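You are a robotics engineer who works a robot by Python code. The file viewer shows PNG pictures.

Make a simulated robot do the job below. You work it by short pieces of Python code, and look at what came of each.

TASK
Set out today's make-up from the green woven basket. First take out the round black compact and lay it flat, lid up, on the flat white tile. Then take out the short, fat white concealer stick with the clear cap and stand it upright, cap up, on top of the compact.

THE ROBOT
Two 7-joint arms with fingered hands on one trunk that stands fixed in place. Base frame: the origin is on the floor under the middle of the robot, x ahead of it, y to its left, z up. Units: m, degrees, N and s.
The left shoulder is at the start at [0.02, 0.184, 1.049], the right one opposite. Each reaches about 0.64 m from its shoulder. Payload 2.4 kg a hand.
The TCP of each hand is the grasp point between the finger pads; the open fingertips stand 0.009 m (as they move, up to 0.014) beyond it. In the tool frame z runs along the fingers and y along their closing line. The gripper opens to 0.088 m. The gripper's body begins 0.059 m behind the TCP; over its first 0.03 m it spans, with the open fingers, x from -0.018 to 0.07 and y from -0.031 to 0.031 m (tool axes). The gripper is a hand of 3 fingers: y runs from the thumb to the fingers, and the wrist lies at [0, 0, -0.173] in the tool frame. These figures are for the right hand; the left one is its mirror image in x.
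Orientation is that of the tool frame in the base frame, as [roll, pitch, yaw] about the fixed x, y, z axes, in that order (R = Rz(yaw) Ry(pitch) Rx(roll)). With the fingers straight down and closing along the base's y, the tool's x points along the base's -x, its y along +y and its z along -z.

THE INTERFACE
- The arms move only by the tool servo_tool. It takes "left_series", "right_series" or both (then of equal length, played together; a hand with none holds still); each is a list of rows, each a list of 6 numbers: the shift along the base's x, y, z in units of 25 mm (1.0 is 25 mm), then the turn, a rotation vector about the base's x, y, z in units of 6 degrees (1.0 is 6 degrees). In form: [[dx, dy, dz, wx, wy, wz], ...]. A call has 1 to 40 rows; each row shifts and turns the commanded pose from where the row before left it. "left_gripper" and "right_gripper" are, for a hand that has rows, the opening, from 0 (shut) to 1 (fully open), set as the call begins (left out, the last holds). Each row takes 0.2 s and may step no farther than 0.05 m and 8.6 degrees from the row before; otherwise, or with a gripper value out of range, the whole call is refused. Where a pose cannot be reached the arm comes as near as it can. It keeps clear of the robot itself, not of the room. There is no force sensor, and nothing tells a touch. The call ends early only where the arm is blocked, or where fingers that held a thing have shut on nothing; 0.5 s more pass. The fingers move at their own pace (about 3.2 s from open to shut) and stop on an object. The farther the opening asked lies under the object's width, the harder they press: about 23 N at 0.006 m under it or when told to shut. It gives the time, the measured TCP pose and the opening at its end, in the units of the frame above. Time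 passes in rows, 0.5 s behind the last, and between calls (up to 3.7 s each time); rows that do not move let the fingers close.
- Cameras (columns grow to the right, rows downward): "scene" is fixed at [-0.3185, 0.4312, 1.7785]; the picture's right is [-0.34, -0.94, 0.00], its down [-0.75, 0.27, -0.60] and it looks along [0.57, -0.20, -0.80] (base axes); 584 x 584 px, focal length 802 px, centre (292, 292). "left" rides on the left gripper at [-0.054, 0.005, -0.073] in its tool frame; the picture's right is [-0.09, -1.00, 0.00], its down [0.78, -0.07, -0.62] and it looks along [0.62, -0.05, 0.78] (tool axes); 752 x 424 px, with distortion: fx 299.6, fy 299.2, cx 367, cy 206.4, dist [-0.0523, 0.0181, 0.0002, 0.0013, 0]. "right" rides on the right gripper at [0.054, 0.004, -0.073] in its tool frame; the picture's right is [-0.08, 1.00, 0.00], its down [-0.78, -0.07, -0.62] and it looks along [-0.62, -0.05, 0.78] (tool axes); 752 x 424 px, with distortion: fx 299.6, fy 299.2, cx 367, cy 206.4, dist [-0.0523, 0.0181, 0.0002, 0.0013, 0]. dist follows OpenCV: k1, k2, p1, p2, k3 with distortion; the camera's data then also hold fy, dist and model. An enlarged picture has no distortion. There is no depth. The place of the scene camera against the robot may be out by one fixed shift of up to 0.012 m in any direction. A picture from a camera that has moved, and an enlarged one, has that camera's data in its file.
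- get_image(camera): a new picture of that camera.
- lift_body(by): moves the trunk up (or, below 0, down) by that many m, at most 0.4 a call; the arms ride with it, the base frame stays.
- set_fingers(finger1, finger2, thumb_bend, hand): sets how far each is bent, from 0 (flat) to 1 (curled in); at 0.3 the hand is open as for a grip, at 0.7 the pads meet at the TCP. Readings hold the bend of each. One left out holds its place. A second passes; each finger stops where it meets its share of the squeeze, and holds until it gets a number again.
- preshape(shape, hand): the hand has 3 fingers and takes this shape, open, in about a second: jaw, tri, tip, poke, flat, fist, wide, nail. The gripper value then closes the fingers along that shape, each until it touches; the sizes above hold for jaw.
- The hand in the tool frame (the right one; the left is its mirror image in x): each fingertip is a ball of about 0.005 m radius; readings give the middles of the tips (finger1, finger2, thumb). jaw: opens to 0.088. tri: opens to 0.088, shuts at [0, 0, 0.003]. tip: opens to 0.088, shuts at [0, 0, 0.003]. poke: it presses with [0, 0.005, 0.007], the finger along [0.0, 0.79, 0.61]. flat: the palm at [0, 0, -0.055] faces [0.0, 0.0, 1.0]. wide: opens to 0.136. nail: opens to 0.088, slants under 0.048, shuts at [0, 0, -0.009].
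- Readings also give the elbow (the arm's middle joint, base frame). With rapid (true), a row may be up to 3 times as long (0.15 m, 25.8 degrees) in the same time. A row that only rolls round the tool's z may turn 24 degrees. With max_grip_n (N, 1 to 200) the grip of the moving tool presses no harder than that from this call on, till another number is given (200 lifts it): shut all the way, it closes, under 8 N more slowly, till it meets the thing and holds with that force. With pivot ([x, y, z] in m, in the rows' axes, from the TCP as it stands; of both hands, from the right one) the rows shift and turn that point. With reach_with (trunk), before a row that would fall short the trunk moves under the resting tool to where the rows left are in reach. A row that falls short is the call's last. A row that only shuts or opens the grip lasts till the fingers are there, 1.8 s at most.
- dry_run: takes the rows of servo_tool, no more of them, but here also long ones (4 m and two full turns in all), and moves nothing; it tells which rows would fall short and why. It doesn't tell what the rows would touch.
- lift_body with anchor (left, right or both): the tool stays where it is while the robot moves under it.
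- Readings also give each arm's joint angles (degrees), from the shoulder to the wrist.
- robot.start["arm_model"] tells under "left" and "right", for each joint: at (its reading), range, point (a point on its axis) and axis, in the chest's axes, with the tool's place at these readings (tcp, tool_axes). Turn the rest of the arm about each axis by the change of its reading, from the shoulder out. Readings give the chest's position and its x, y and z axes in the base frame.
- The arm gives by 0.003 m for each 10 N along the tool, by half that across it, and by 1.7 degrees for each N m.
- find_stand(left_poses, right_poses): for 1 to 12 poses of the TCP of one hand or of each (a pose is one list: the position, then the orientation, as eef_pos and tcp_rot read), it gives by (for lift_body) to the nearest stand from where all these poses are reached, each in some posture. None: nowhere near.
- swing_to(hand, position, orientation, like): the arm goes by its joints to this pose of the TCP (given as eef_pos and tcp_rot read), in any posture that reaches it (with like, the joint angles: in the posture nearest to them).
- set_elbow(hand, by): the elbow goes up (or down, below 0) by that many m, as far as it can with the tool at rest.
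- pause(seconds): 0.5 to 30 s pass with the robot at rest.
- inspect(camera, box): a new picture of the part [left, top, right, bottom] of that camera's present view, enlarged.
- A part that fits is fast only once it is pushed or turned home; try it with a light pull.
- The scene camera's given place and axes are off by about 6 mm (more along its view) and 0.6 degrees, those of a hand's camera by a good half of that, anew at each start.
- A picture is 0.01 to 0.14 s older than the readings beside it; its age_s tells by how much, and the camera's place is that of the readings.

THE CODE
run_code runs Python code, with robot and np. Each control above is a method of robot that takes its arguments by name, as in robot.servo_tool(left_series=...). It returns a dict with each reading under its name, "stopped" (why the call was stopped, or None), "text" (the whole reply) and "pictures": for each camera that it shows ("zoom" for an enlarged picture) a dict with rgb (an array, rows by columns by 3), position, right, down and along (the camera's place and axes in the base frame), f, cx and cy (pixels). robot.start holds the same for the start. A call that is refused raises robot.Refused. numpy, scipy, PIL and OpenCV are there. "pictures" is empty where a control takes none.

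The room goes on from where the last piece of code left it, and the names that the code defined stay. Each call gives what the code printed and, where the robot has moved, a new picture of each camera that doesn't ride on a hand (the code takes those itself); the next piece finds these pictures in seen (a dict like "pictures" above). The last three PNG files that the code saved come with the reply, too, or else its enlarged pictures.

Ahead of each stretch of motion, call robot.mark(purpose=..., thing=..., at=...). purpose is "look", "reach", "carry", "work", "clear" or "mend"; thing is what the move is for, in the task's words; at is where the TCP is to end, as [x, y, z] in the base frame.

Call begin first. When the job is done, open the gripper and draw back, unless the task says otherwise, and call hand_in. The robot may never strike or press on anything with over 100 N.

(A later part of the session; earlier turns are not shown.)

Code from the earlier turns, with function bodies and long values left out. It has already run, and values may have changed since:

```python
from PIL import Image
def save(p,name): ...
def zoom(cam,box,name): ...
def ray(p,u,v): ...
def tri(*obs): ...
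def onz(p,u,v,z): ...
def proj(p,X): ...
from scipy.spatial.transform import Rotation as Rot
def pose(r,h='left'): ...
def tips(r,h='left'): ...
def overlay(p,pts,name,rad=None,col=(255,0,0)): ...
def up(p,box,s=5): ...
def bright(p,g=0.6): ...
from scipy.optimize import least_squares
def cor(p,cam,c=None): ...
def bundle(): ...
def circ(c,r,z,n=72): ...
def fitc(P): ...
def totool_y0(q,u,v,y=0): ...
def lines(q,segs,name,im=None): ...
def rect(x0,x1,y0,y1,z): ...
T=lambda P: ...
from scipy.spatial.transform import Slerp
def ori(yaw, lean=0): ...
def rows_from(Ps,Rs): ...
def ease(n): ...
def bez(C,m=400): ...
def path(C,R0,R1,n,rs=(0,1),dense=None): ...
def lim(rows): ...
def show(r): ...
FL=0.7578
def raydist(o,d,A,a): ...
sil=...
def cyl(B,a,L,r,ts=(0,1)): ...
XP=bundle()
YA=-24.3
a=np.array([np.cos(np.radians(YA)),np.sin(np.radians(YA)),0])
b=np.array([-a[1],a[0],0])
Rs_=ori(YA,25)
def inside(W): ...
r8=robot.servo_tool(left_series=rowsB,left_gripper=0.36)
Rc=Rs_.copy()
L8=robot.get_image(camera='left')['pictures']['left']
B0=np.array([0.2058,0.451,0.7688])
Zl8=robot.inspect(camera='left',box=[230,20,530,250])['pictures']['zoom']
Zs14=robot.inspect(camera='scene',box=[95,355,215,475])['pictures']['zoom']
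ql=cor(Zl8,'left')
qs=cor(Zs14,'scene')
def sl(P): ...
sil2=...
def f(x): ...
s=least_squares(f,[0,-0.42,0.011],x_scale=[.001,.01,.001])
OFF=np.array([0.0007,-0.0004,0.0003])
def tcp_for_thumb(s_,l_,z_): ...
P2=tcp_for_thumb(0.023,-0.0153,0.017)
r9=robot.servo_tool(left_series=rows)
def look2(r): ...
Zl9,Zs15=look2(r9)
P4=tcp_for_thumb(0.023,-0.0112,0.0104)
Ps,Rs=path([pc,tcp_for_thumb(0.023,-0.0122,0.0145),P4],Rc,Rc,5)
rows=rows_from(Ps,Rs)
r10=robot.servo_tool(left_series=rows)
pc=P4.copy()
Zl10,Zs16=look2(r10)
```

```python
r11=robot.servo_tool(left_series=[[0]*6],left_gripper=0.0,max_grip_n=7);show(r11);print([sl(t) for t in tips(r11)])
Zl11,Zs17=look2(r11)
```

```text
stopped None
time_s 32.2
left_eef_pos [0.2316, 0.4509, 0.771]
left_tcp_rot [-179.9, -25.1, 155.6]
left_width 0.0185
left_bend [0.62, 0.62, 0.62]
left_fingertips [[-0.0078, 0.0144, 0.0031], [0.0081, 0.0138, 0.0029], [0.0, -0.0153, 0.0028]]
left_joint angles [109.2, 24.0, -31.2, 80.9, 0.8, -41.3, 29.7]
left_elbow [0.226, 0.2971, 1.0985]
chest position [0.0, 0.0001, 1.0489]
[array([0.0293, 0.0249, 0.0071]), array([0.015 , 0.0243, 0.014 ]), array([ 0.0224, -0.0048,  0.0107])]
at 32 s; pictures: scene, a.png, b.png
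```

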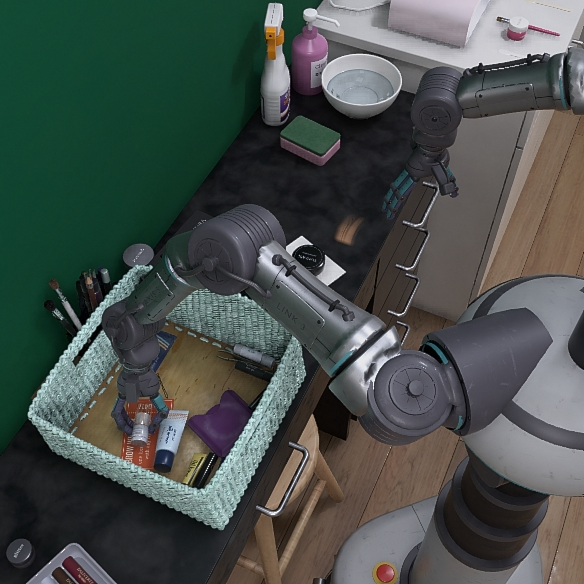

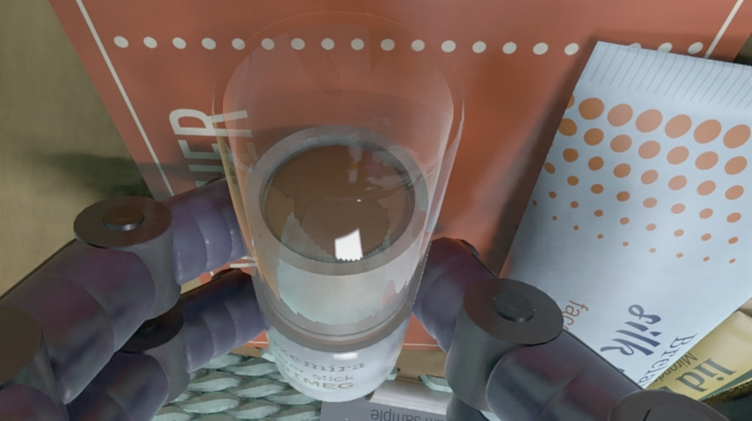

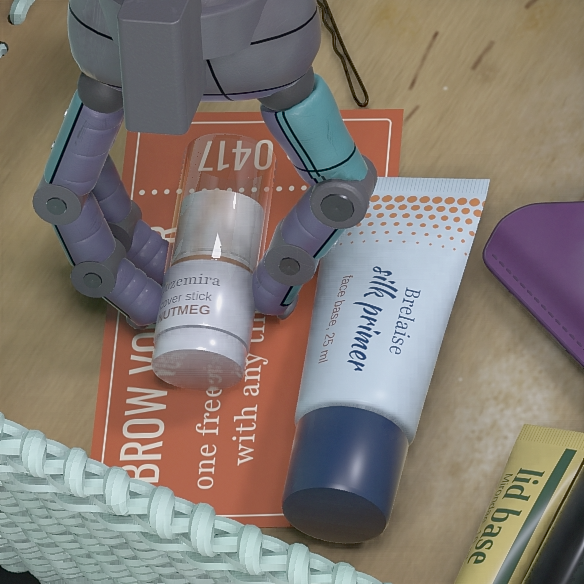

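```python
Rf=ori(15,-65);LID=np.array([0.437,0.125,0.775])
# stick in tool frame (first estimate)
p11,R11=pose(r11)
Bt=Rs_.T@(B0+0.0100*b+0.001*a-(pc+OFF));at=Rs_.T@a;print(Bt.round(4),at.round(3),(Rf@at).round(3))
PF=LID-Rf@Bt-OFF;H4=PF+[0,0,0.05];print(PF)
C=[pc,pc+[0,0,.11],pc+[0,0,.22],[0.32,0.30,0.985],H4+[-.01,0.01,.14],H4+[0,0,.06],H4]
N=36
Ps,Rs=path(C,Rc,Rf,N,rs=(0.26,0.92));rowsC=rows_from(Ps,Rs);print(lim(rowsC))
for P,R in list(zip(Ps,Rs))[::3]:print(P.round(3),(P-0.173*R[:,2]).round(3))
pr,Rr=pose(r11,'right')
Pr,Rrs=path([pr,pr+[0,-0.125,0]],Rr,Rr,14);rowsR=rows_from(Pr,Rrs);rowsR+=[[0]*6]*(N-len(rowsR))
d=robot.dry_run(left_series=rowsC+rows_from([H4,PF],[Rf,Rf]),right_series=rowsR+[[0]*6]);print(d['text'],d.keys())
```

```text
[ 0.0202 -0.0001  0.0119] [-0.906  0.    -0.423] [-0. -0.  1.]
[0.43413985 0.12492472 0.79801012]
(np.float64(19.4), np.float64(5.0))
[0.231 0.451 0.771] [0.298 0.421 0.928]
[0.231 0.451 0.786] [0.298 0.42  0.942]
[0.232 0.449 0.826] [0.299 0.419 0.983]
[0.239 0.437 0.88 ] [0.306 0.407 1.037]
[0.258 0.406 0.925] [0.312 0.379 1.087]
[0.285 0.362 0.951] [0.299 0.341 1.122]
[0.314 0.314 0.963] [0.288 0.296 1.133]
[0.345 0.264 0.965] [0.28  0.246 1.124]
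[0.375 0.215 0.957] [0.275 0.193 1.096]
[0.405 0.169 0.938] [0.276 0.14  1.049]
[0.427 0.135 0.901] [0.278 0.096 0.981]
[0.434 0.125 0.863] [0.282 0.085 0.936]
[0.434 0.125 0.848] [0.283 0.084 0.921]
every row is in reach
left fingertips at the last pose, as now bent (base frame): [[0.437, 0.14, 0.805], [0.43, 0.138, 0.791], [0.441, 0.111, 0.798]]
right fingertips at the last pose, as now bent (base frame): [[0.318, -0.069, 0.968], [0.334, -0.069, 0.968], [0.326, -0.168, 0.969]] dict_keys(['stopped', 'text', 'every row is in reach', 'left fingertips at the last pose, as now bent (base frame)', 'right fingertips at the last pose, as now bent (base frame)', 'pictures'])
at 32 s; pictures: scene
```

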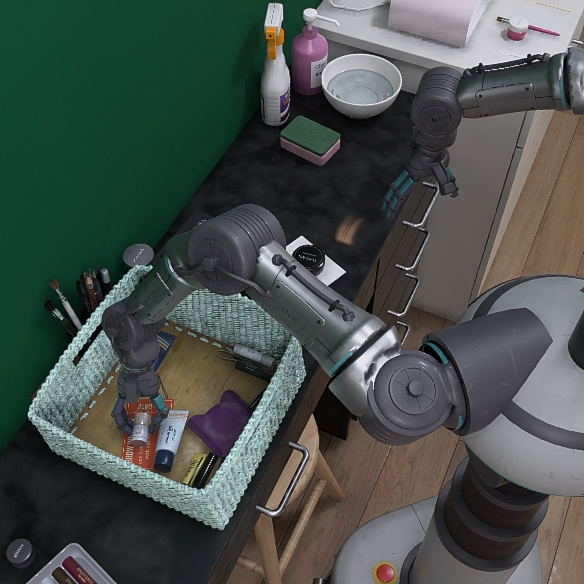

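```python
robot.mark(purpose='carry',thing='white concealer stick',at=[float(x) for x in PF])
U=pc+[0,0,0.025]
Ps,Rs=path([pc,U],Rc,Rc,5);r12=robot.servo_tool(left_series=rows_from(Ps,Rs));show(r12);pc=U.copy()
Zl12,Zs18=look2(r12)
```

```text
stopped None
time_s 33.5
left_eef_pos [0.2321, 0.4512, 0.7952]
left_tcp_rot [-179.9, -25.2, 155.5]
left_width 0.0176
left_bend [0.62, 0.62, 0.62]
left_fingertips [[-0.0078, 0.0144, 0.0031], [0.0081, 0.0138, 0.0029], [0.0, -0.0153, 0.0028]]
left_joint angles [114.4, 22.8, -33.7, 83.9, 0.0, -43.0, 28.7]
left_elbow [0.2244, 0.2906, 1.1167]
chest position [0.0, 0.0002, 1.0489]
at 34 s; pictures: scene, a.png, b.png
```

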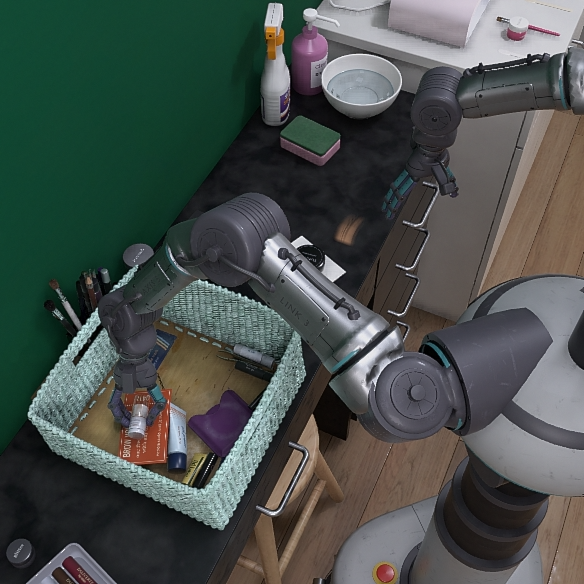

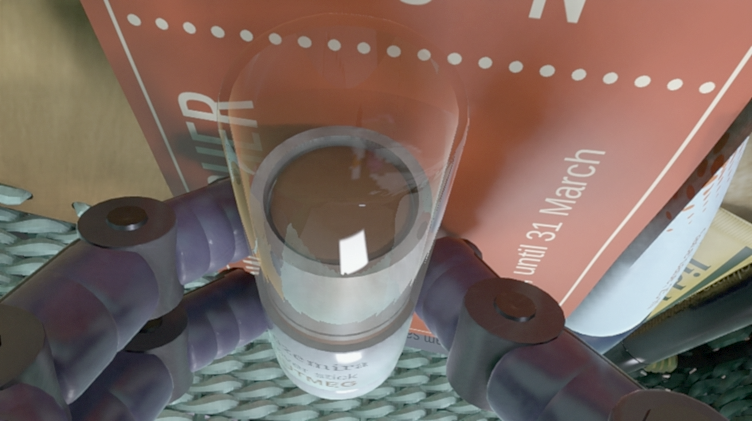

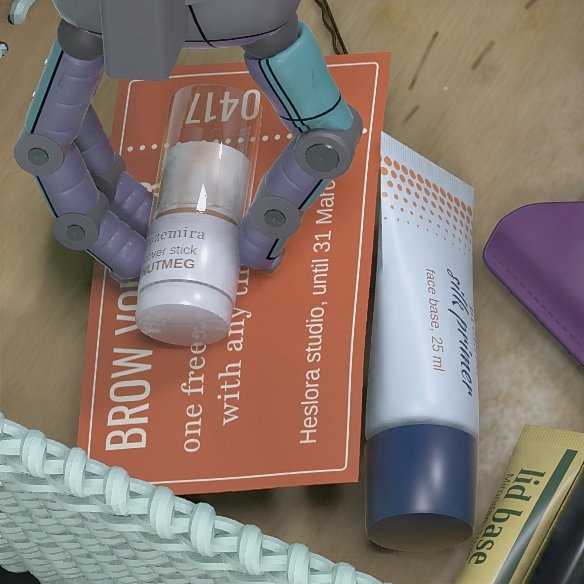

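```python
L12=robot.get_image(camera='left')['pictures']['left'];save(bright(L12,.7),'a.png')
za=robot.inspect(camera='left',box=[250,130,370,235])['pictures']['zoom']
zb=robot.inspect(camera='left',box=[370,150,490,255])['pictures']['zoom']
Image.fromarray(np.vstack([bright(za,.55)['rgb'],bright(zb,.55)['rgb']])).save('b.png')
zc=robot.inspect(camera='scene',box=[112,400,168,456])['pictures']['zoom'];save(bright(zc,.7),'c.png')
```

```text
at 34 s; pictures: a.png, b.png, c.png
```

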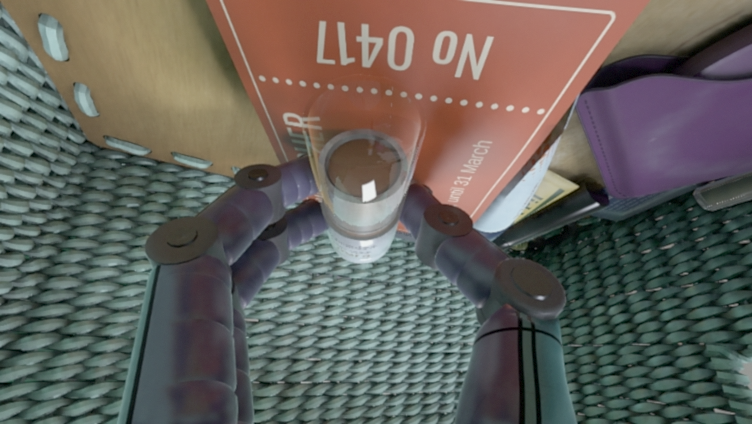

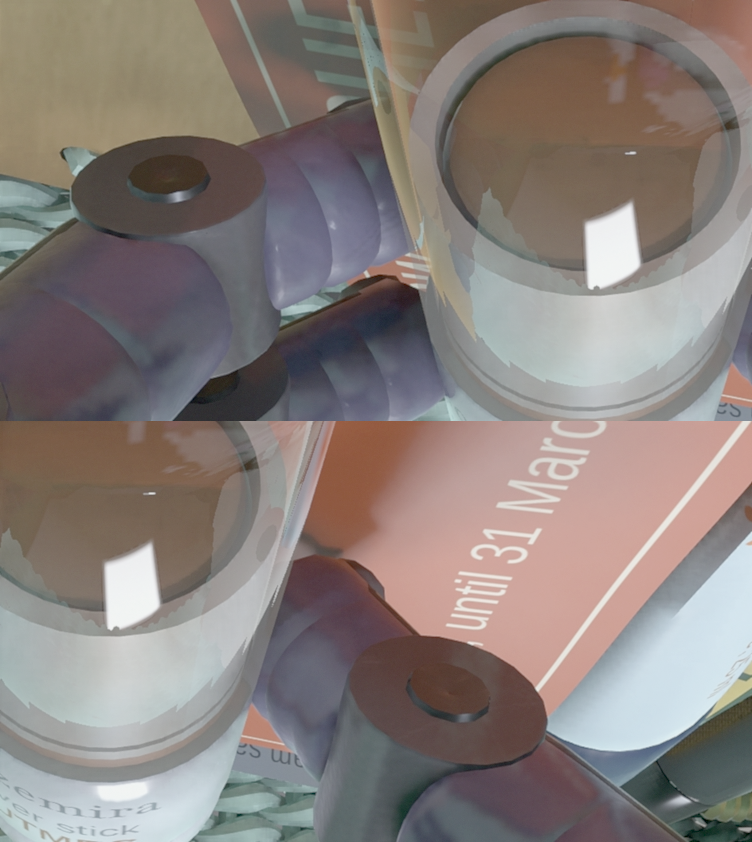

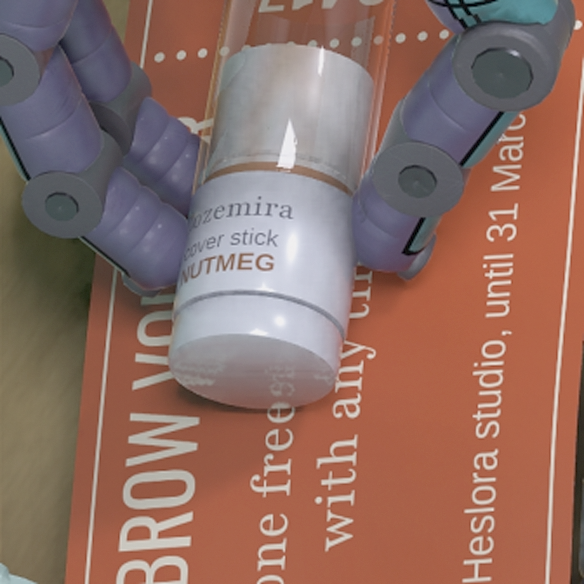

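```python
ql=cor(L12,'left');qs=cor(Zs18,'scene')
for nm,o in {'TRinner':((ql,614,14),(qs,377,65)),'dot1':((ql,262,78),(qs,130,148)),'dotN':((ql,541,111),(qs,365,131)),'3':((ql,461,184),(qs,323,249))}.items():
    X,e=tri(*o);print(nm,sl(X),e)
print('before: TR inner',sl(onz(cor(Zs17,'scene'),391,119,FL)),'dot1',sl(onz(cor(Zs17,'scene'),142,192,FL)))
print('orig: TR inner',sl(onz(cor(Zs14,'scene'),403,238,FL)),'dot1',sl(onz(cor(Zs14,'scene'),199,283,FL)),'BL',sl(XP['vbl']))
print([sl(t) for t in tips(r12)])
Zs19=robot.inspect(camera='scene',box=[150,395,230,475])['pictures']['zoom'];save(bright(Zs19,.7),'a.png')
zb=robot.inspect(camera='left',box=[450,80,690,260])['pictures']['zoom'];save(bright(zb,.6),'b.png')
Image.fromarray(np.hstack([bright(z,.7)['rgb'][40:560,70:520] for z in (Zs15,Zs17,Zs18)])).save('c.png')
```

```text
TRinner [ 0.0758 -0.023   0.0293] [0.0002, 0.0002]
dot1 [0.0527 0.0341 0.0223] [0.0005, 0.0005]
dotN [ 0.057  -0.0232  0.0304] [0.0001, 0.0001]
3 [ 0.0258 -0.0182  0.0294] [0.0003, 0.0003]
before: TR inner [ 0.0773 -0.0227  0.    ] dot1 [0.0528 0.0342 0.    ]
orig: TR inner [ 0.0723 -0.032   0.    ] dot1 [0.053  0.0248 0.    ] BL [-0.0326  0.0262  0.0001]
[array([0.0297, 0.0254, 0.0313]), array([0.0154, 0.0248, 0.0382]), array([ 0.0227, -0.0043,  0.0349])]
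at 34 s; pictures: a.png, b.png, c.png
```

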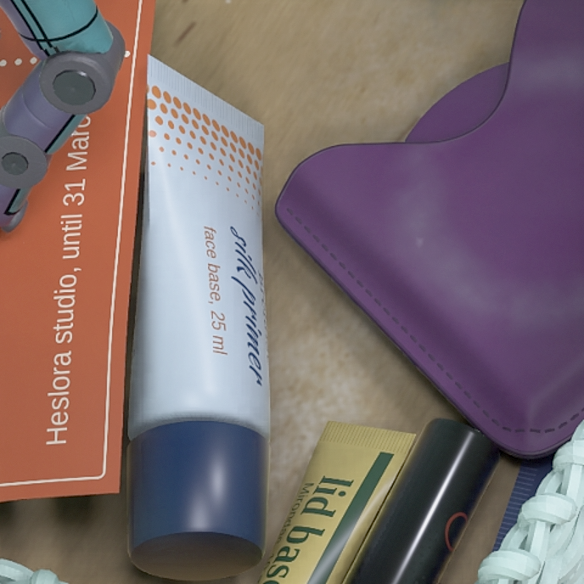

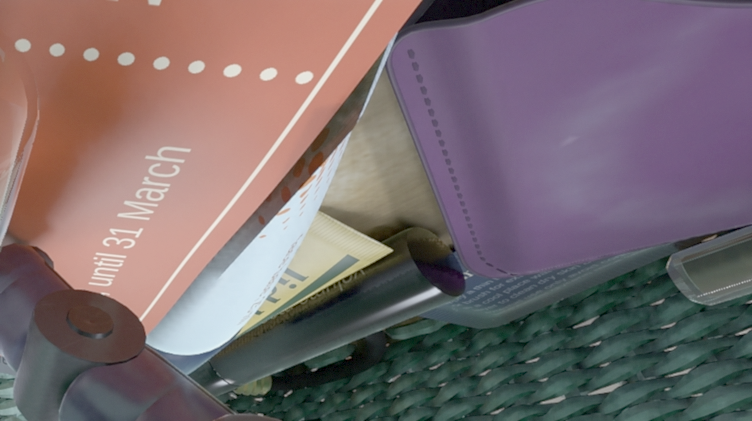

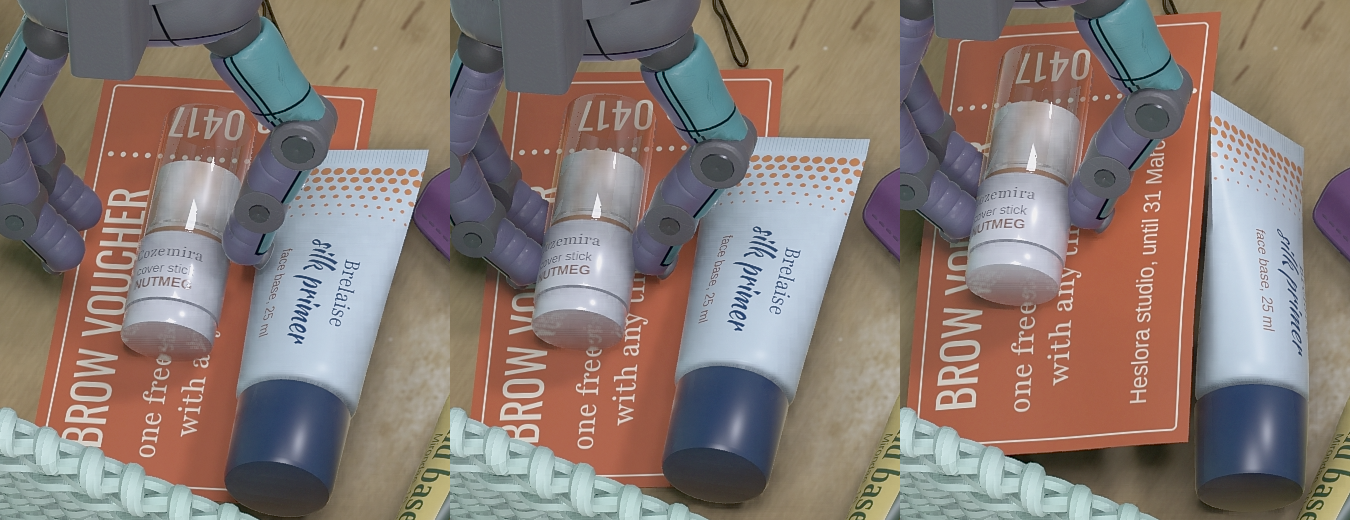

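```python
qs=cor(Zs19,'scene');qb=cor(zb,'left')
Rcn=onz(qs,263,122,FL+0.001);print('right corner',sl(Rcn))
for z in (0.02,0.025,0.03,0.035):
    P=onz(qs,149,56,FL+z);print(sl(P),np.linalg.norm(P-Rcn).round(4),proj(qb,P).round())
print('right corner in hand cam',proj(qb,Rcn).round())
print('cap',[sl(onz(qs,u,v,FL+0.0125)) for u,v in [(128,450),(270,450),(130,545),(262,545)]])
q0=cor(Zs14,'scene');print('cap orig',[sl(onz(q0,u,v,FL+0.0125)) for u,v in [(308,490),(403,495),(301,545),(392,555)]])
print('f',[sl(onz(qs,209,229,FL+z)) for z in(.018,.022)])
# voucher right edge
print('edge',[sl(onz(qs,u,v,FL+z)) for u,v,z in [(156,2,.030),(119,492,.032)]])
zc=robot.inspect(camera='scene',box=[155,392,200,437])['pictures']['zoom'];save(bright(zc,.7),'a.png')
zd=robot.inspect(camera='left',box=[510,80,630,180])['pictures']['zoom'];save(bright(zd,.6),'b.png')
```

```text
right corner [ 0.0602 -0.0458  0.001 ]
[ 0.0626 -0.0252  0.02  ] 0.0281 [[339. -59.]]
[ 0.0599 -0.0263  0.025 ] 0.0309 [[345.   8.]]
[ 0.0572 -0.0273  0.03  ] 0.0345 [[351.  74.]]
[ 0.0545 -0.0283  0.035 ] 0.0386 [[357. 140.]]
right corner in hand cam [[ 465. -141.]]
cap [array([-0.0154, -0.0333,  0.0125]), array([-0.0134, -0.0595,  0.0125]), array([-0.0341, -0.0368,  0.0125]), array([-0.0322, -0.0609,  0.0125])]
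cap orig [array([-0.015 , -0.0207,  0.0125]), array([-0.0145, -0.0472,  0.0125]), array([-0.0314, -0.0216,  0.0125]), array([-0.0324, -0.047 ,  0.0125])]
f [array([ 0.028 , -0.0422,  0.018 ]), array([ 0.0259, -0.0429,  0.022 ])]
edge [array([ 0.0689, -0.0267,  0.03  ]), array([-0.0326, -0.0369,  0.032 ])]
at 34 s; pictures: a.png, b.png
```

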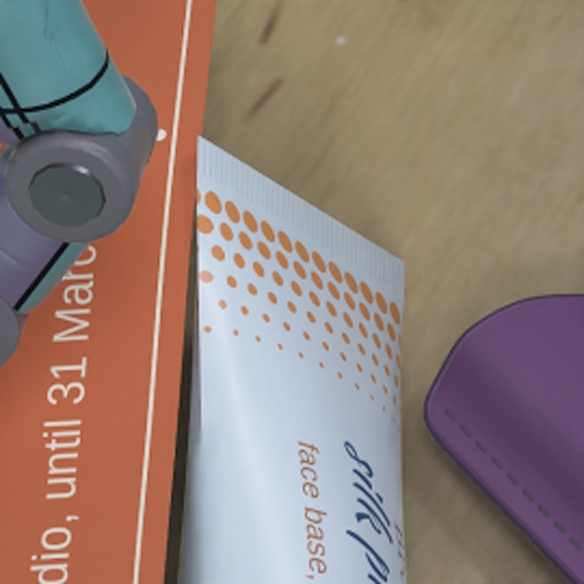

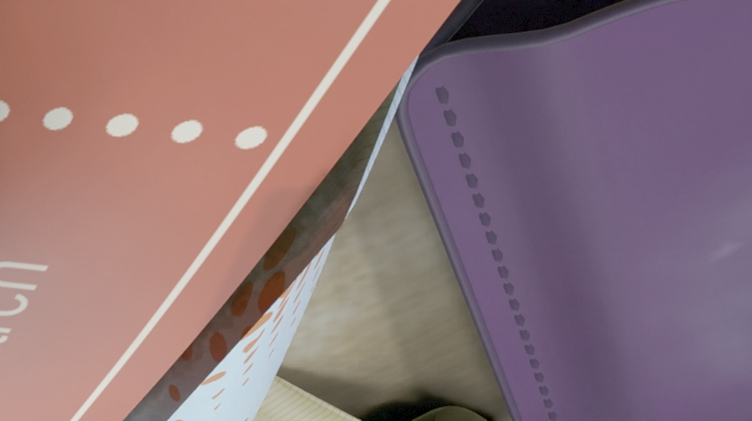

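```python
piv=B0+0.055*a-0.028*b
n_=10;e=ease(n_);Ps=[];Rs=[]
for t in e:
    Q=Rot.from_euler('z',-6*min(1,t/0.6),degrees=True).as_matrix()
    Ps.append(piv+Q@(pc-piv)+[0,0,-0.025*t]);Rs.append(Q@Rc)
robot.mark(purpose='mend',thing='voucher stuck to the white concealer stick',at=[float(x) for x in Ps[-1]])
r13=robot.servo_tool(left_series=rows_from(Ps,Rs));show(r13);pc=Ps[-1].copy();Rc=Rs[-1].copy();print(pc)
Zl13,Zs20=look2(r13)
```

```text
stopped None
time_s 35.8
left_eef_pos [0.2369, 0.4508, 0.7712]
left_tcp_rot [-179.9, -25.2, 149.9]
left_width 0.0176
left_bend [0.62, 0.62, 0.62]
left_fingertips [[-0.0078, 0.0144, 0.0031], [0.0081, 0.0138, 0.0029], [0.0, -0.0153, 0.0028]]
left_joint angles [109.6, 23.2, -31.0, 81.7, -1.1, -39.3, 26.7]
left_elbow [0.2301, 0.2897, 1.1018]
chest position [0.0, 0.0002, 1.0489]
[0.23647542 0.45169766 0.77070955]
at 36 s; pictures: scene, a.png, b.png
```

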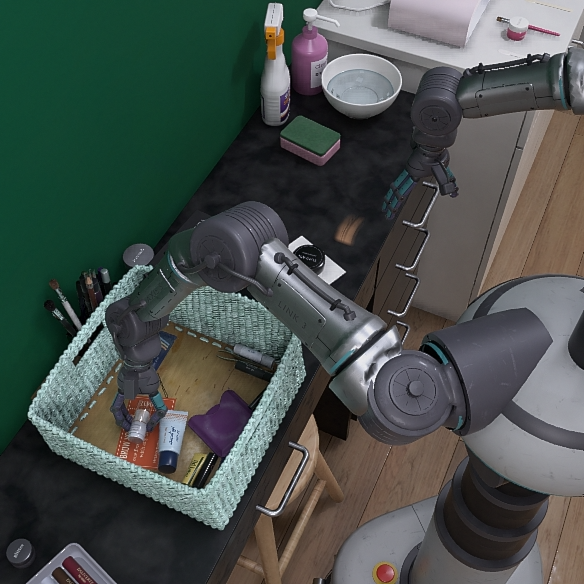

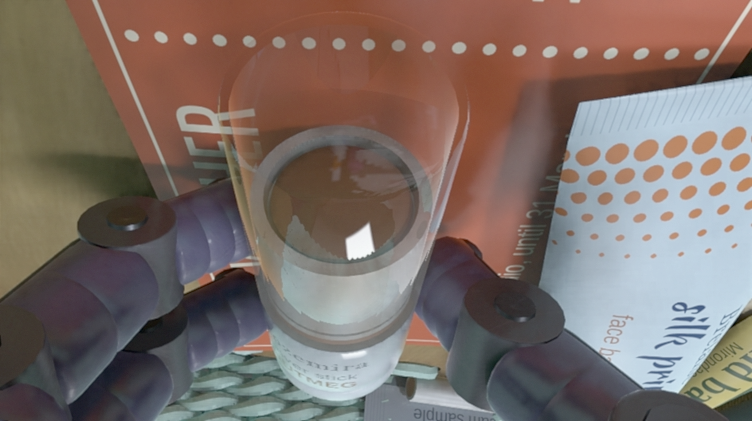

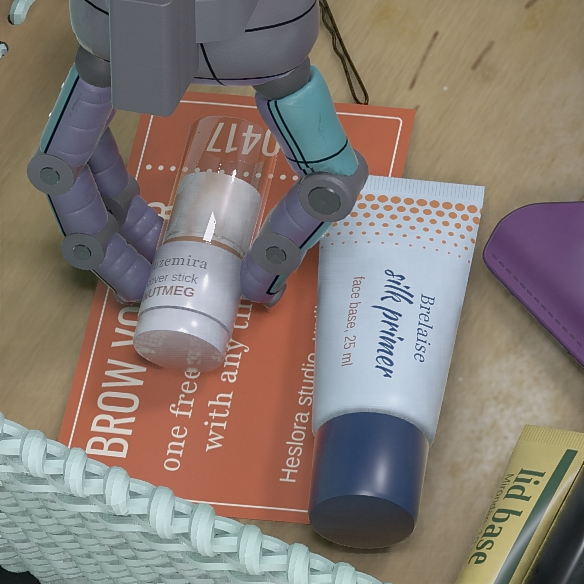

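```python
qs=cor(Zs20,'scene');ql=cor(Zl13,'left')
print('primer corners',sl(tri((qs,346,176),(ql,580,101))[0]),sl(onz(qs,486,186,FL+.001)))
Bw=pc+OFF+Rc@Bt;print('base',Bw.round(4),onz(qs,178,350,FL+.011).round(4))
piv=Bw-[0,0,0.011]-OFF;ax=Rc[:,1]
def pitch_path(pc,Rc,piv,deg,n_,dz=0):
    Ps=[];Rs=[]
    for t in ease(n_):
        Q=Rot.from_rotvec(-np.radians(deg*t)*ax).as_matrix();Ps.append(piv+Q@(pc-piv)+[0,0,dz*min(1,3*t)]);Rs.append(Q@Rc)
    return Ps,Rs
Ps,Rs=pitch_path(pc,Rc,piv,16,9,-0.0004);print((Rs[-1]@at).round(3),Ps[-1].round(4))
robot.mark(purpose='mend',thing='voucher stuck to the white concealer stick',at=[float(x) for x in Ps[-1]])
r14=robot.servo_tool(left_series=rows_from(Ps,Rs),left_gripper=0.0,max_grip_n=11);show(r14);pc=Ps[-1].copy();Rc=Rs[-1].copy();piv=piv+[0,0,-0.0004]
Zl14,Zs21=look2(r14)
```

```text
primer corners [ 0.0563 -0.0133  0.0067] [ 0.0602 -0.0489  0.001 ]
base [0.217  0.463  0.7688] [0.2178 0.4619 0.7688]
[ 0.83  -0.485  0.276] [0.2326 0.454  0.7762]
stopped None
time_s 37.9
left_eef_pos [0.2319, 0.4538, 0.7773]
left_tcp_rot [-179.8, -9.2, 149.5]
left_width 0.0174
left_bend [0.62, 0.62, 0.62]
left_fingertips [[-0.0083, 0.0139, 0.0044], [0.0081, 0.0138, 0.0029], [0.0002, -0.0144, 0.002]]
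left_joint angles [123.5, 35.9, -30.2, 90.0, -1.6, -29.4, 15.8]
left_elbow [0.1889, 0.3369, 1.1318]
chest position [-0.0001, 0.0002, 1.0489]
at 38 s; pictures: scene, a.png, b.png
```

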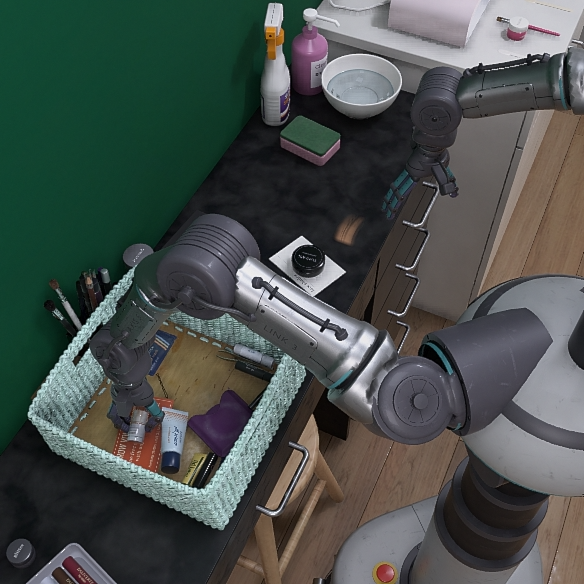

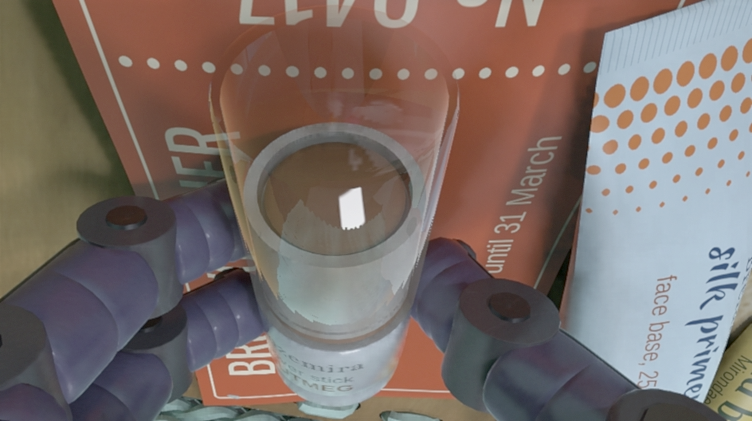

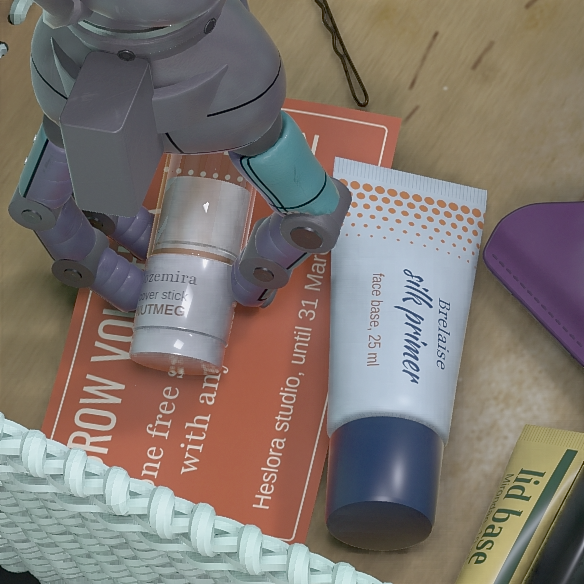

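```python
L14=robot.get_image(camera='left')['pictures']['left'];save(bright(L14,.7),'a.png')
qs=cor(Zs21,'scene');ql=cor(Zl14,'left')
print('primer corners',sl(tri((qs,335,157),(ql,605,31))[0]),sl(onz(qs,489,191,FL+.001)))
X,e=tri((qs,306,306),(ql,519,212));print('3',sl(X),e)
zd=robot.inspect(camera='left',box=[280,210,480,310])['pictures']['zoom'];save(bright(zd,.6),'b.png')
zc=robot.inspect(camera='scene',box=[108,410,178,480])['pictures']['zoom'];save(bright(zc,.7),'c.png')
```

```text
primer corners [ 0.0571 -0.0143  0.0162] [ 0.0589 -0.0498  0.001 ]
3 [ 0.0236 -0.0128  0.0048] [0.0011, 0.0011]
at 38 s; pictures: a.png, b.png, c.png
```

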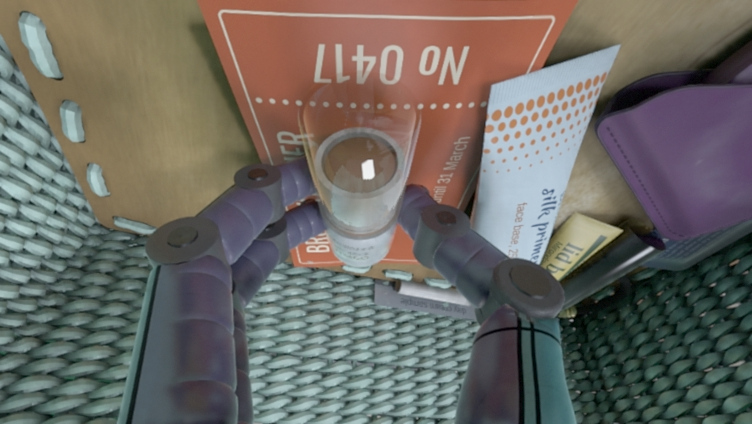

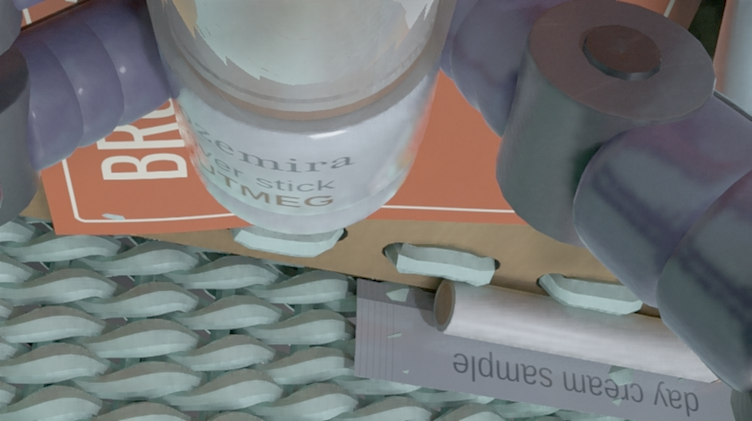

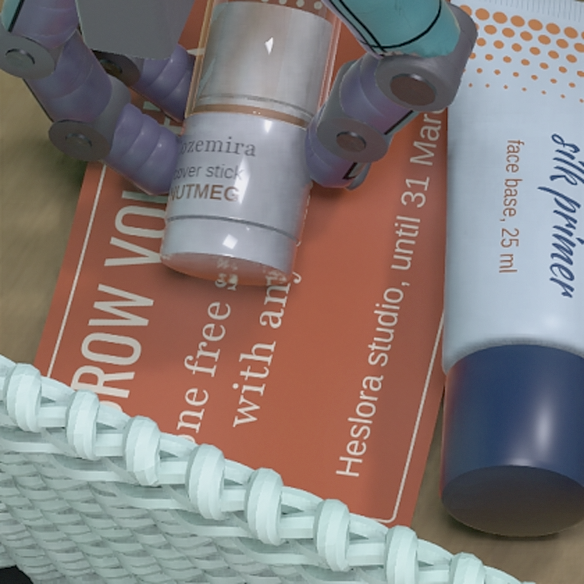

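```python
def rectfit(obs,x0=None,W=None,Ln=None):
    # inner printed frame corners: name->(u along stick, v lateral)
    sg={'TL':(1,1),'TR':(1,-1),'BL':(-1,1),'BR':(-1,-1)}
    def pts(x):
        R=Rot.from_euler('z',YA,degrees=True).as_matrix()@Rot.from_euler('xyz',x[3:6],degrees=True).as_matrix()
        return {k:x[:3]+R@np.array([u*0.1055/2,v*0.0595/2,0]) for k,(u,v) in sg.items()}
    def f(x):
        P=pts(x);r=[]
        for k,q,u,v in obs:
            o,d=ray(q,u,v);r+=list((P[k]-o)-d*((P[k]-o)@d))
        return r
    s=least_squares(f,[0.23,0.45,0.76,0,0,0],x_scale=[.001]*3+[1]*3)
    print('centre',sl(s.x[:3]),'rpy',s.x[3:].round(1),'res',np.abs(s.fun).max().round(4),{k:sl(v) for k,v in pts(s.x).items()});return s.x
q14=cor(L14,'left')
rectfit([('TL',q14,218,11),('TR',q14,555,15),('BL',cor(zd,'left'),76,221),('BR',cor(zc,'scene'),393,523),('TR',cor(Zs21,'scene'),389,125)])
print(sl(tri((q14,555,15),(cor(Zs21,'scene'),389,125))[0]))
print('rim',sl(piv+OFF),'tips',[sl(t) for t in tips(r14)])
```

```text
centre [0.0189 0.0091 0.0078] rpy [ 5.  -8.4 -4.2] res 0.0015 {'TL': array([0.0727, 0.0349, 0.018 ]), 'TR': array([ 0.0692, -0.0243,  0.0129]), 'BL': array([-0.0314,  0.0424,  0.0026]), 'BR': array([-0.0349, -0.0167, -0.0025])}
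[ 0.0686 -0.0246  0.0121]
rim [ 0.0053  0.0155 -0.0004] tips [array([0.0316, 0.0263, 0.0138]), array([0.0157, 0.0279, 0.0179]), array([ 0.0206, -0.001 ,  0.0176])]
at 38 s; pictures: none, as the robot has not moved
```

```python
qd=cor(zd,'left');nw=np.array([-0.705,0.709,0])
for uv in [(0,218),(170,243),(260,260),(355,279),(54,234)]:
    P=onz(qd,*uv,FL);print(uv,P.round(4),(P@nw).round(4),sl(P))
q8=cor(L8,'left')
for uv in [(130,138),(200,155),(330,188)]:
    P=onz(q8,*uv,FL);print(uv,P.round(4),(P@nw).round(4),sl(P))
print('sachet on wall',[sl(onz(qd,*uv,FL+z)) for uv,z in [((357,280),0),((443,305),.004),((700,350),.004)]])
print('stick base',((pc+Rc@Bt)@nw).round(4))
```

```text
(0, 218) [0.197  0.5141 0.7578] 0.2256 [-0.034   0.0539  0.    ]
(170, 243) [0.1827 0.4983 0.7578] 0.2245 [-0.0405  0.0336  0.    ]
(260, 260) [0.1738 0.4899 0.7578] 0.2248 [-0.0452  0.0223  0.    ]
(355, 279) [0.1638 0.4808 0.7578] 0.2254 [-0.0506  0.0099  0.    ]
(54, 234) [0.191  0.5103 0.7578] 0.2272 [-0.0379  0.048   0.    ]
(130, 138) [0.2455 0.5662 0.7578] 0.2284 [-0.0112  0.1213  0.    ]
(200, 155) [0.2227 0.5435 0.7578] 0.2283 [-0.0226  0.0913  0.    ]
(330, 188) [0.1698 0.493  0.7578] 0.2298 [-0.05    0.0235  0.    ]
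sachet on wall [array([-0.0508,  0.0096,  0.    ]), array([-0.0505, -0.0017,  0.004 ]), array([-0.0648, -0.0385,  0.004 ])]
stick base 0.179
at 38 s; pictures: none, as the robot has not moved
```

```python
Mt=Bt+0.028*at
M0=pc+Rc@Mt
a2=ori(YA-6,0)@np.array([-1.,0,0])
Rn=Rot.from_rotvec(np.radians(6)*a2).as_matrix()@ori(YA-6,25)
M1=M0.copy();M1[2]=FL+0.016;M2=M1+0.02*nw
n_=14;e=ease(n_);sp=Slerp([0,1],Rot.from_matrix([Rc,Rn]));Ps=[];Rs=[]
for t in e:
    w=min(1,t/0.5);R=sp(w).as_matrix();M=M0+(M1-M0)*w+(M2-M1)*np.clip((t-0.35)/0.65,0,1)
    Ps.append(M-R@Mt);Rs.append(R)
rows=rows_from(Ps,Rs);print(lim(rows),sl(M0))
robot.mark(purpose='mend',thing='voucher stuck to the white concealer stick',at=[float(x) for x in Ps[-1]])
r15=robot.servo_tool(left_series=rows);show(r15);pc=Ps[-1].copy();Rc=Rs[-1].copy();print(pc)
L15=robot.get_image(camera='left')['pictures']['left'];save(bright(L15,.7),'c.png')
Zl15,Zs22=look2(r15)
```

```text
(np.float64(2.7), np.float64(3.0)) [0.0282 0.0131 0.0176]
stopped None
time_s 41.1
left_eef_pos [0.2178, 0.4659, 0.7782]
left_tcp_rot [173.5, -24.6, 152.3]
left_width 0.0174
left_bend [0.62, 0.62, 0.62]
left_fingertips [[-0.0074, 0.0136, 0.0036], [0.0081, 0.0138, 0.0029], [0.0002, -0.0144, 0.002]]
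left_joint angles [112.5, 22.1, -35.2, 90.6, -0.8, -28.0, 26.7]
left_elbow [0.2284, 0.2876, 1.1116]
chest position [0.0001, -0.0, 1.0489]
[0.21870429 0.46775476 0.7760079 ]
at 41 s; pictures: scene, c.png, a.png, b.png
```

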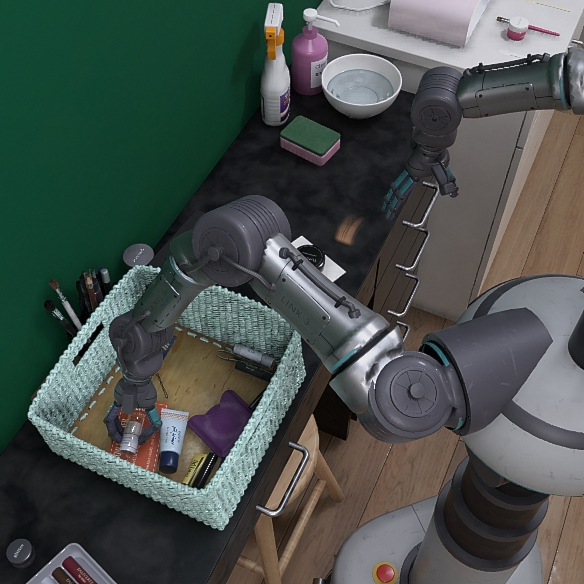

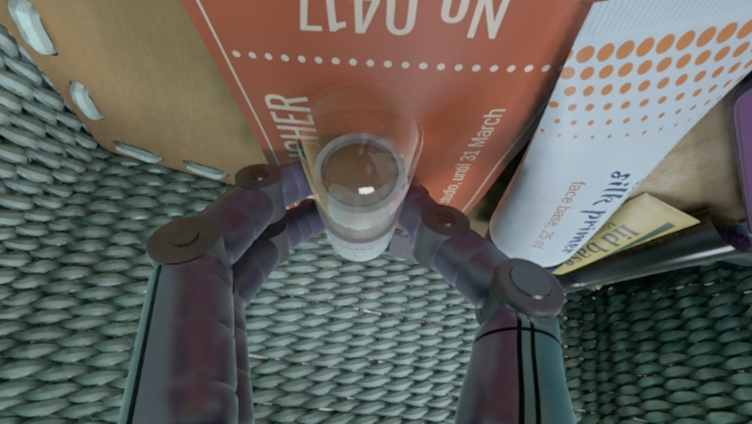

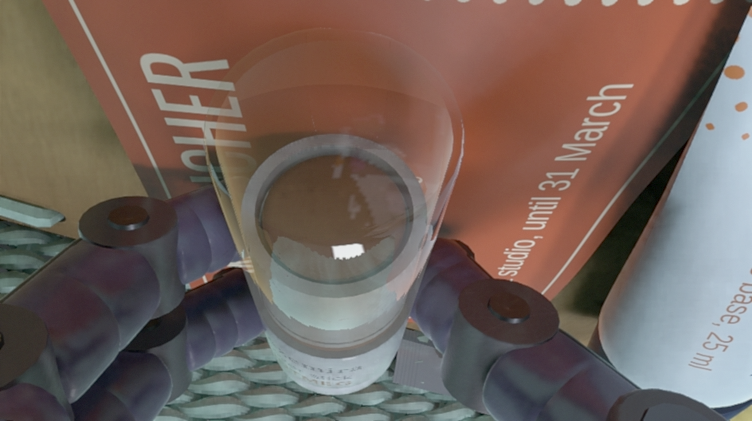

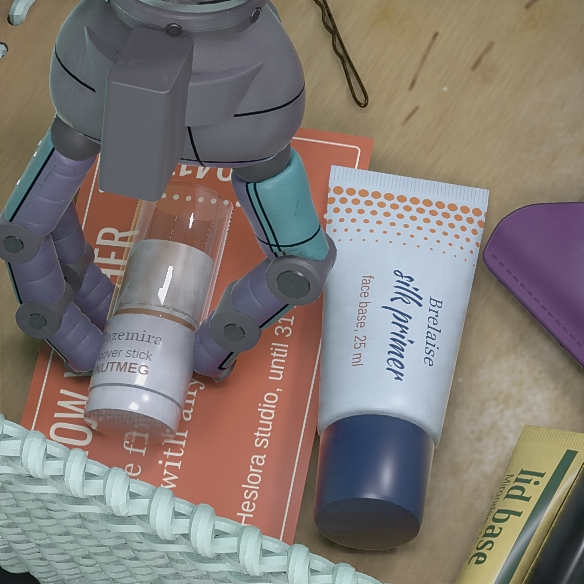

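```python
qs=cor(Zs22,'scene');ql=cor(Zl15,'left');q15=cor(L15,'left')
X,e=tri((qs,287,330),(ql,582,166));print('3',sl(X),e)
X,e=tri((qs,268,425),(ql,510,262));print('studio',sl(X),e)
# dot spacing gives the height: 15 gaps span 0.0575
for z in (0,.003,.006,.009):
    A=onz(q15,236,54,FL+z);Bq=onz(q15,546,68,FL+z);print(z,sl(A),sl(Bq),np.linalg.norm(A-Bq).round(4))
print('primer',sl(tri((qs,330,166),(q15,594,2))[0]))
zc=robot.inspect(camera='scene',box=[105,395,180,470])['pictures']['zoom'];save(bright(zc,.7),'a.png')
ze=robot.inspect(camera='left',box=[190,0,610,235])['pictures']['zoom'];save(bright(ze,.7),'b.png')
```

```text
3 [ 0.0166 -0.0098  0.0057] [0.0013, 0.0013]
studio [-0.0084 -0.0079  0.0055] [0.0006, 0.0006]
0 [0.0366 0.0492 0.    ] [ 0.0378 -0.0184  0.    ] 0.0676
0.003 [0.0389 0.0471 0.003 ] [ 0.04   -0.0169  0.003 ] 0.064
0.006 [0.0411 0.0451 0.006 ] [ 0.0421 -0.0154  0.006 ] 0.0605
0.009 [0.0433 0.0431 0.009 ] [ 0.0443 -0.0139  0.009 ] 0.057
primer [ 0.0568 -0.0131  0.0126]
at 41 s; pictures: a.png, b.png
```

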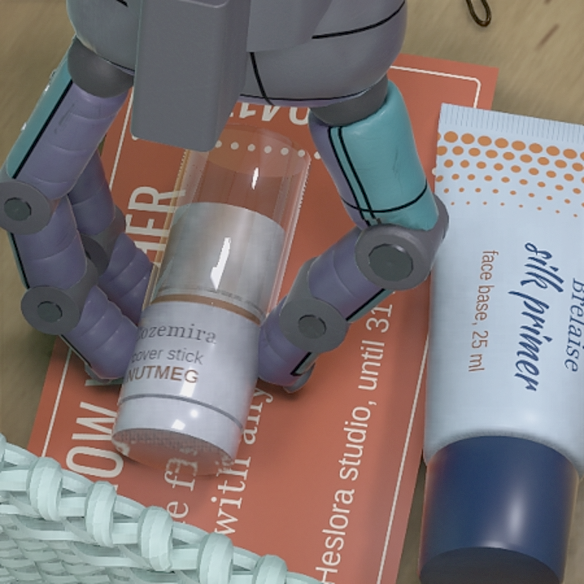

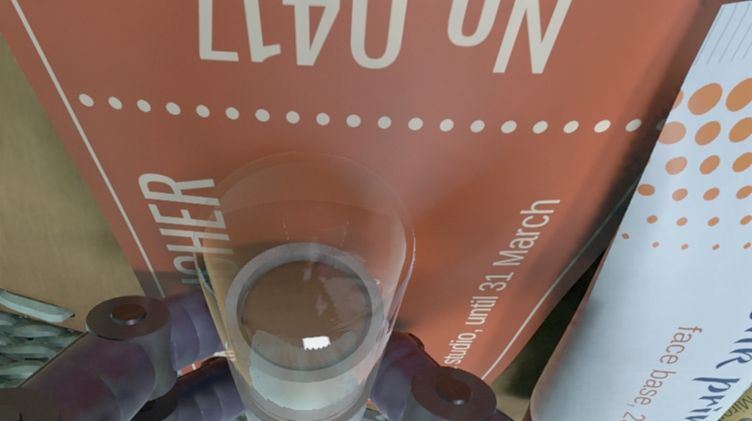

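```python
def enh(p,g=.6):
    x=np.asarray(p['rgb']).astype(float);lo,hi=np.percentile(x,0.5),np.percentile(x,97);q=dict(p);q['rgb']=(np.clip((x-lo)/(hi-lo),0,1)**g*255).astype('uint8');return q
za=robot.inspect(camera='left',box=[250,115,374,185])['pictures']['zoom']
zb=robot.inspect(camera='left',box=[370,150,494,220])['pictures']['zoom']
zf=robot.inspect(camera='left',box=[280,50,440,140])['pictures']['zoom']
Image.fromarray(np.vstack([enh(za)['rgb'],enh(zb)['rgb'],enh(zf,1)['rgb']])).save('a.png')
zc=robot.inspect(camera='scene',box=[108,415,152,459])['pictures']['zoom'];overlay(cor(enh(zc,.8),'scene'),tips(r15),'b.png')
Image.fromarray(np.vstack([np.hstack([bright(z,.7)['rgb'][0:330,40:520] for z in zz]) for zz in ((Zl10,Zl11,Zl12),(Zl13,Zl14,Zl15))])).save('c.png')
```

```text
at 41 s; pictures: a.png, b.png, c.png
```

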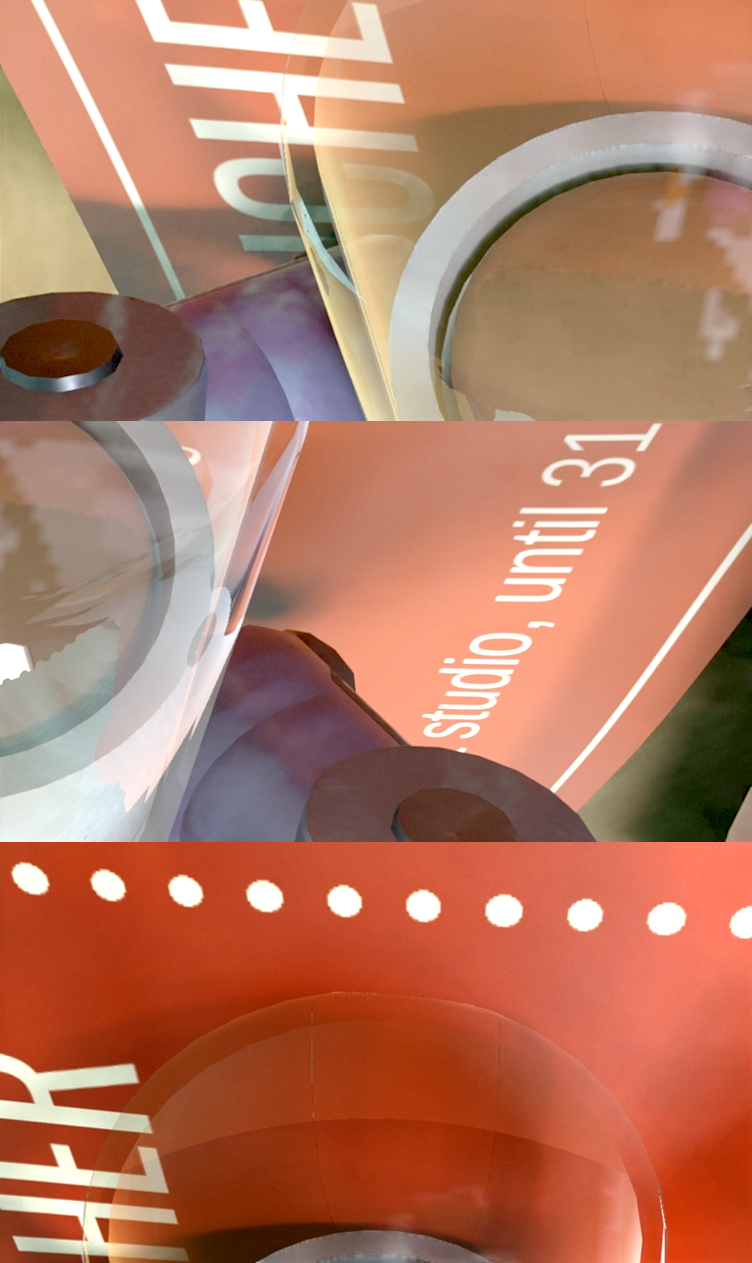

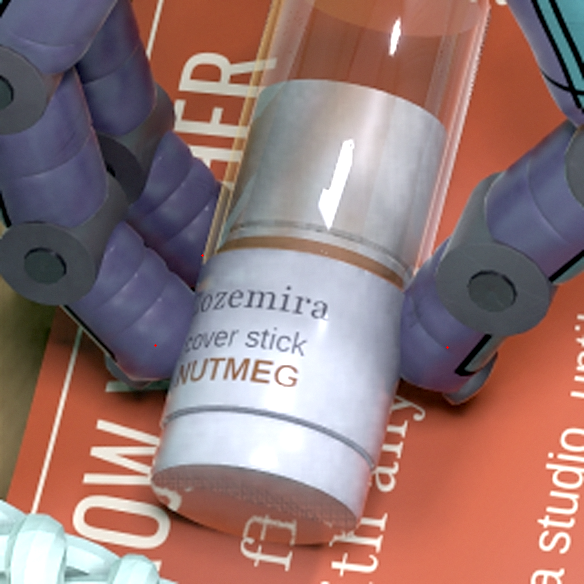

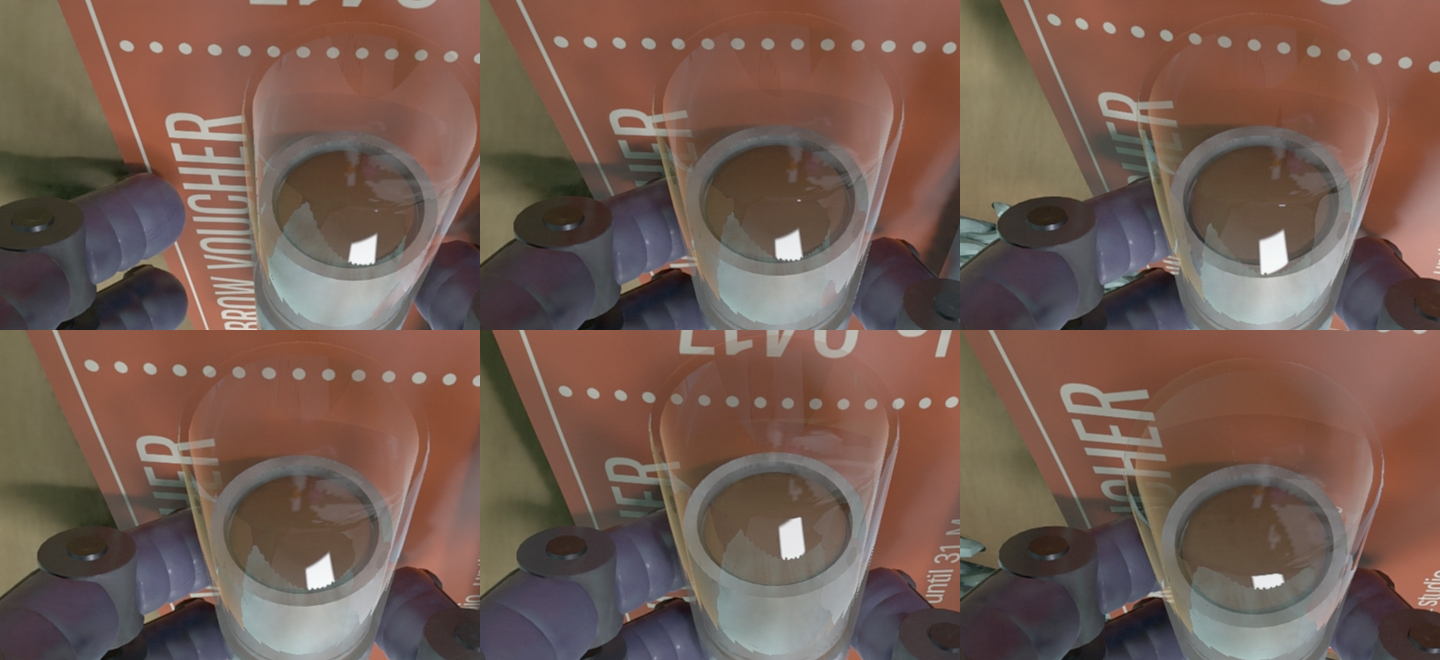

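```python
M0=pc+Rc@Mt;M3=M0-0.019*nw;M3[2]=FL+0.0115
Ps,Rs=path([pc,pc-0.016*nw,M3-Rc@Mt],Rc,Rc,7);rows=rows_from(Ps,Rs);print(lim(rows))
robot.mark(purpose='mend',thing='white concealer stick with the voucher caught',at=[float(x) for x in Ps[-1]])
r16=robot.servo_tool(left_series=rows);pc=Ps[-1].copy();print(r16['left_eef_pos'],pc)
Zl16,Zs23=look2(r16)
r17=robot.servo_tool(left_series=[[0]*6],left_gripper=0.36);show(r17)
Zl17,Zs24=look2(r17)
Image.fromarray(np.vstack([bright(z,.7)['rgb'] for z in (Zl16,Zl17)])).save('a.png')
Image.fromarray(np.hstack([bright(z,.7)['rgb'] for z in (Zs23,Zs24)])).save('b.png')
```

```text
(np.float64(3.5), np.float64(0.0))
[0.2317, 0.4541, 0.7735] [0.23209929 0.45428376 0.7715079 ]
stopped None
time_s 44.3
left_eef_pos [0.2317, 0.4541, 0.7735]
left_tcp_rot [173.5, -24.6, 152.3]
left_width 0.0314
left_bend [0.55, 0.56, 0.56]
left_fingertips [[-0.0077, 0.0208, 0.0038], [0.0081, 0.0209, 0.0042], [0.0, -0.0223, 0.0027]]
left_joint angles [110.9, 19.6, -33.7, 89.5, 0.3, -29.4, 28.7]
left_elbow [0.232, 0.2743, 1.1111]
chest position [0.0, 0.0001, 1.0489]
at 44 s; pictures: scene, a.png, b.png
```

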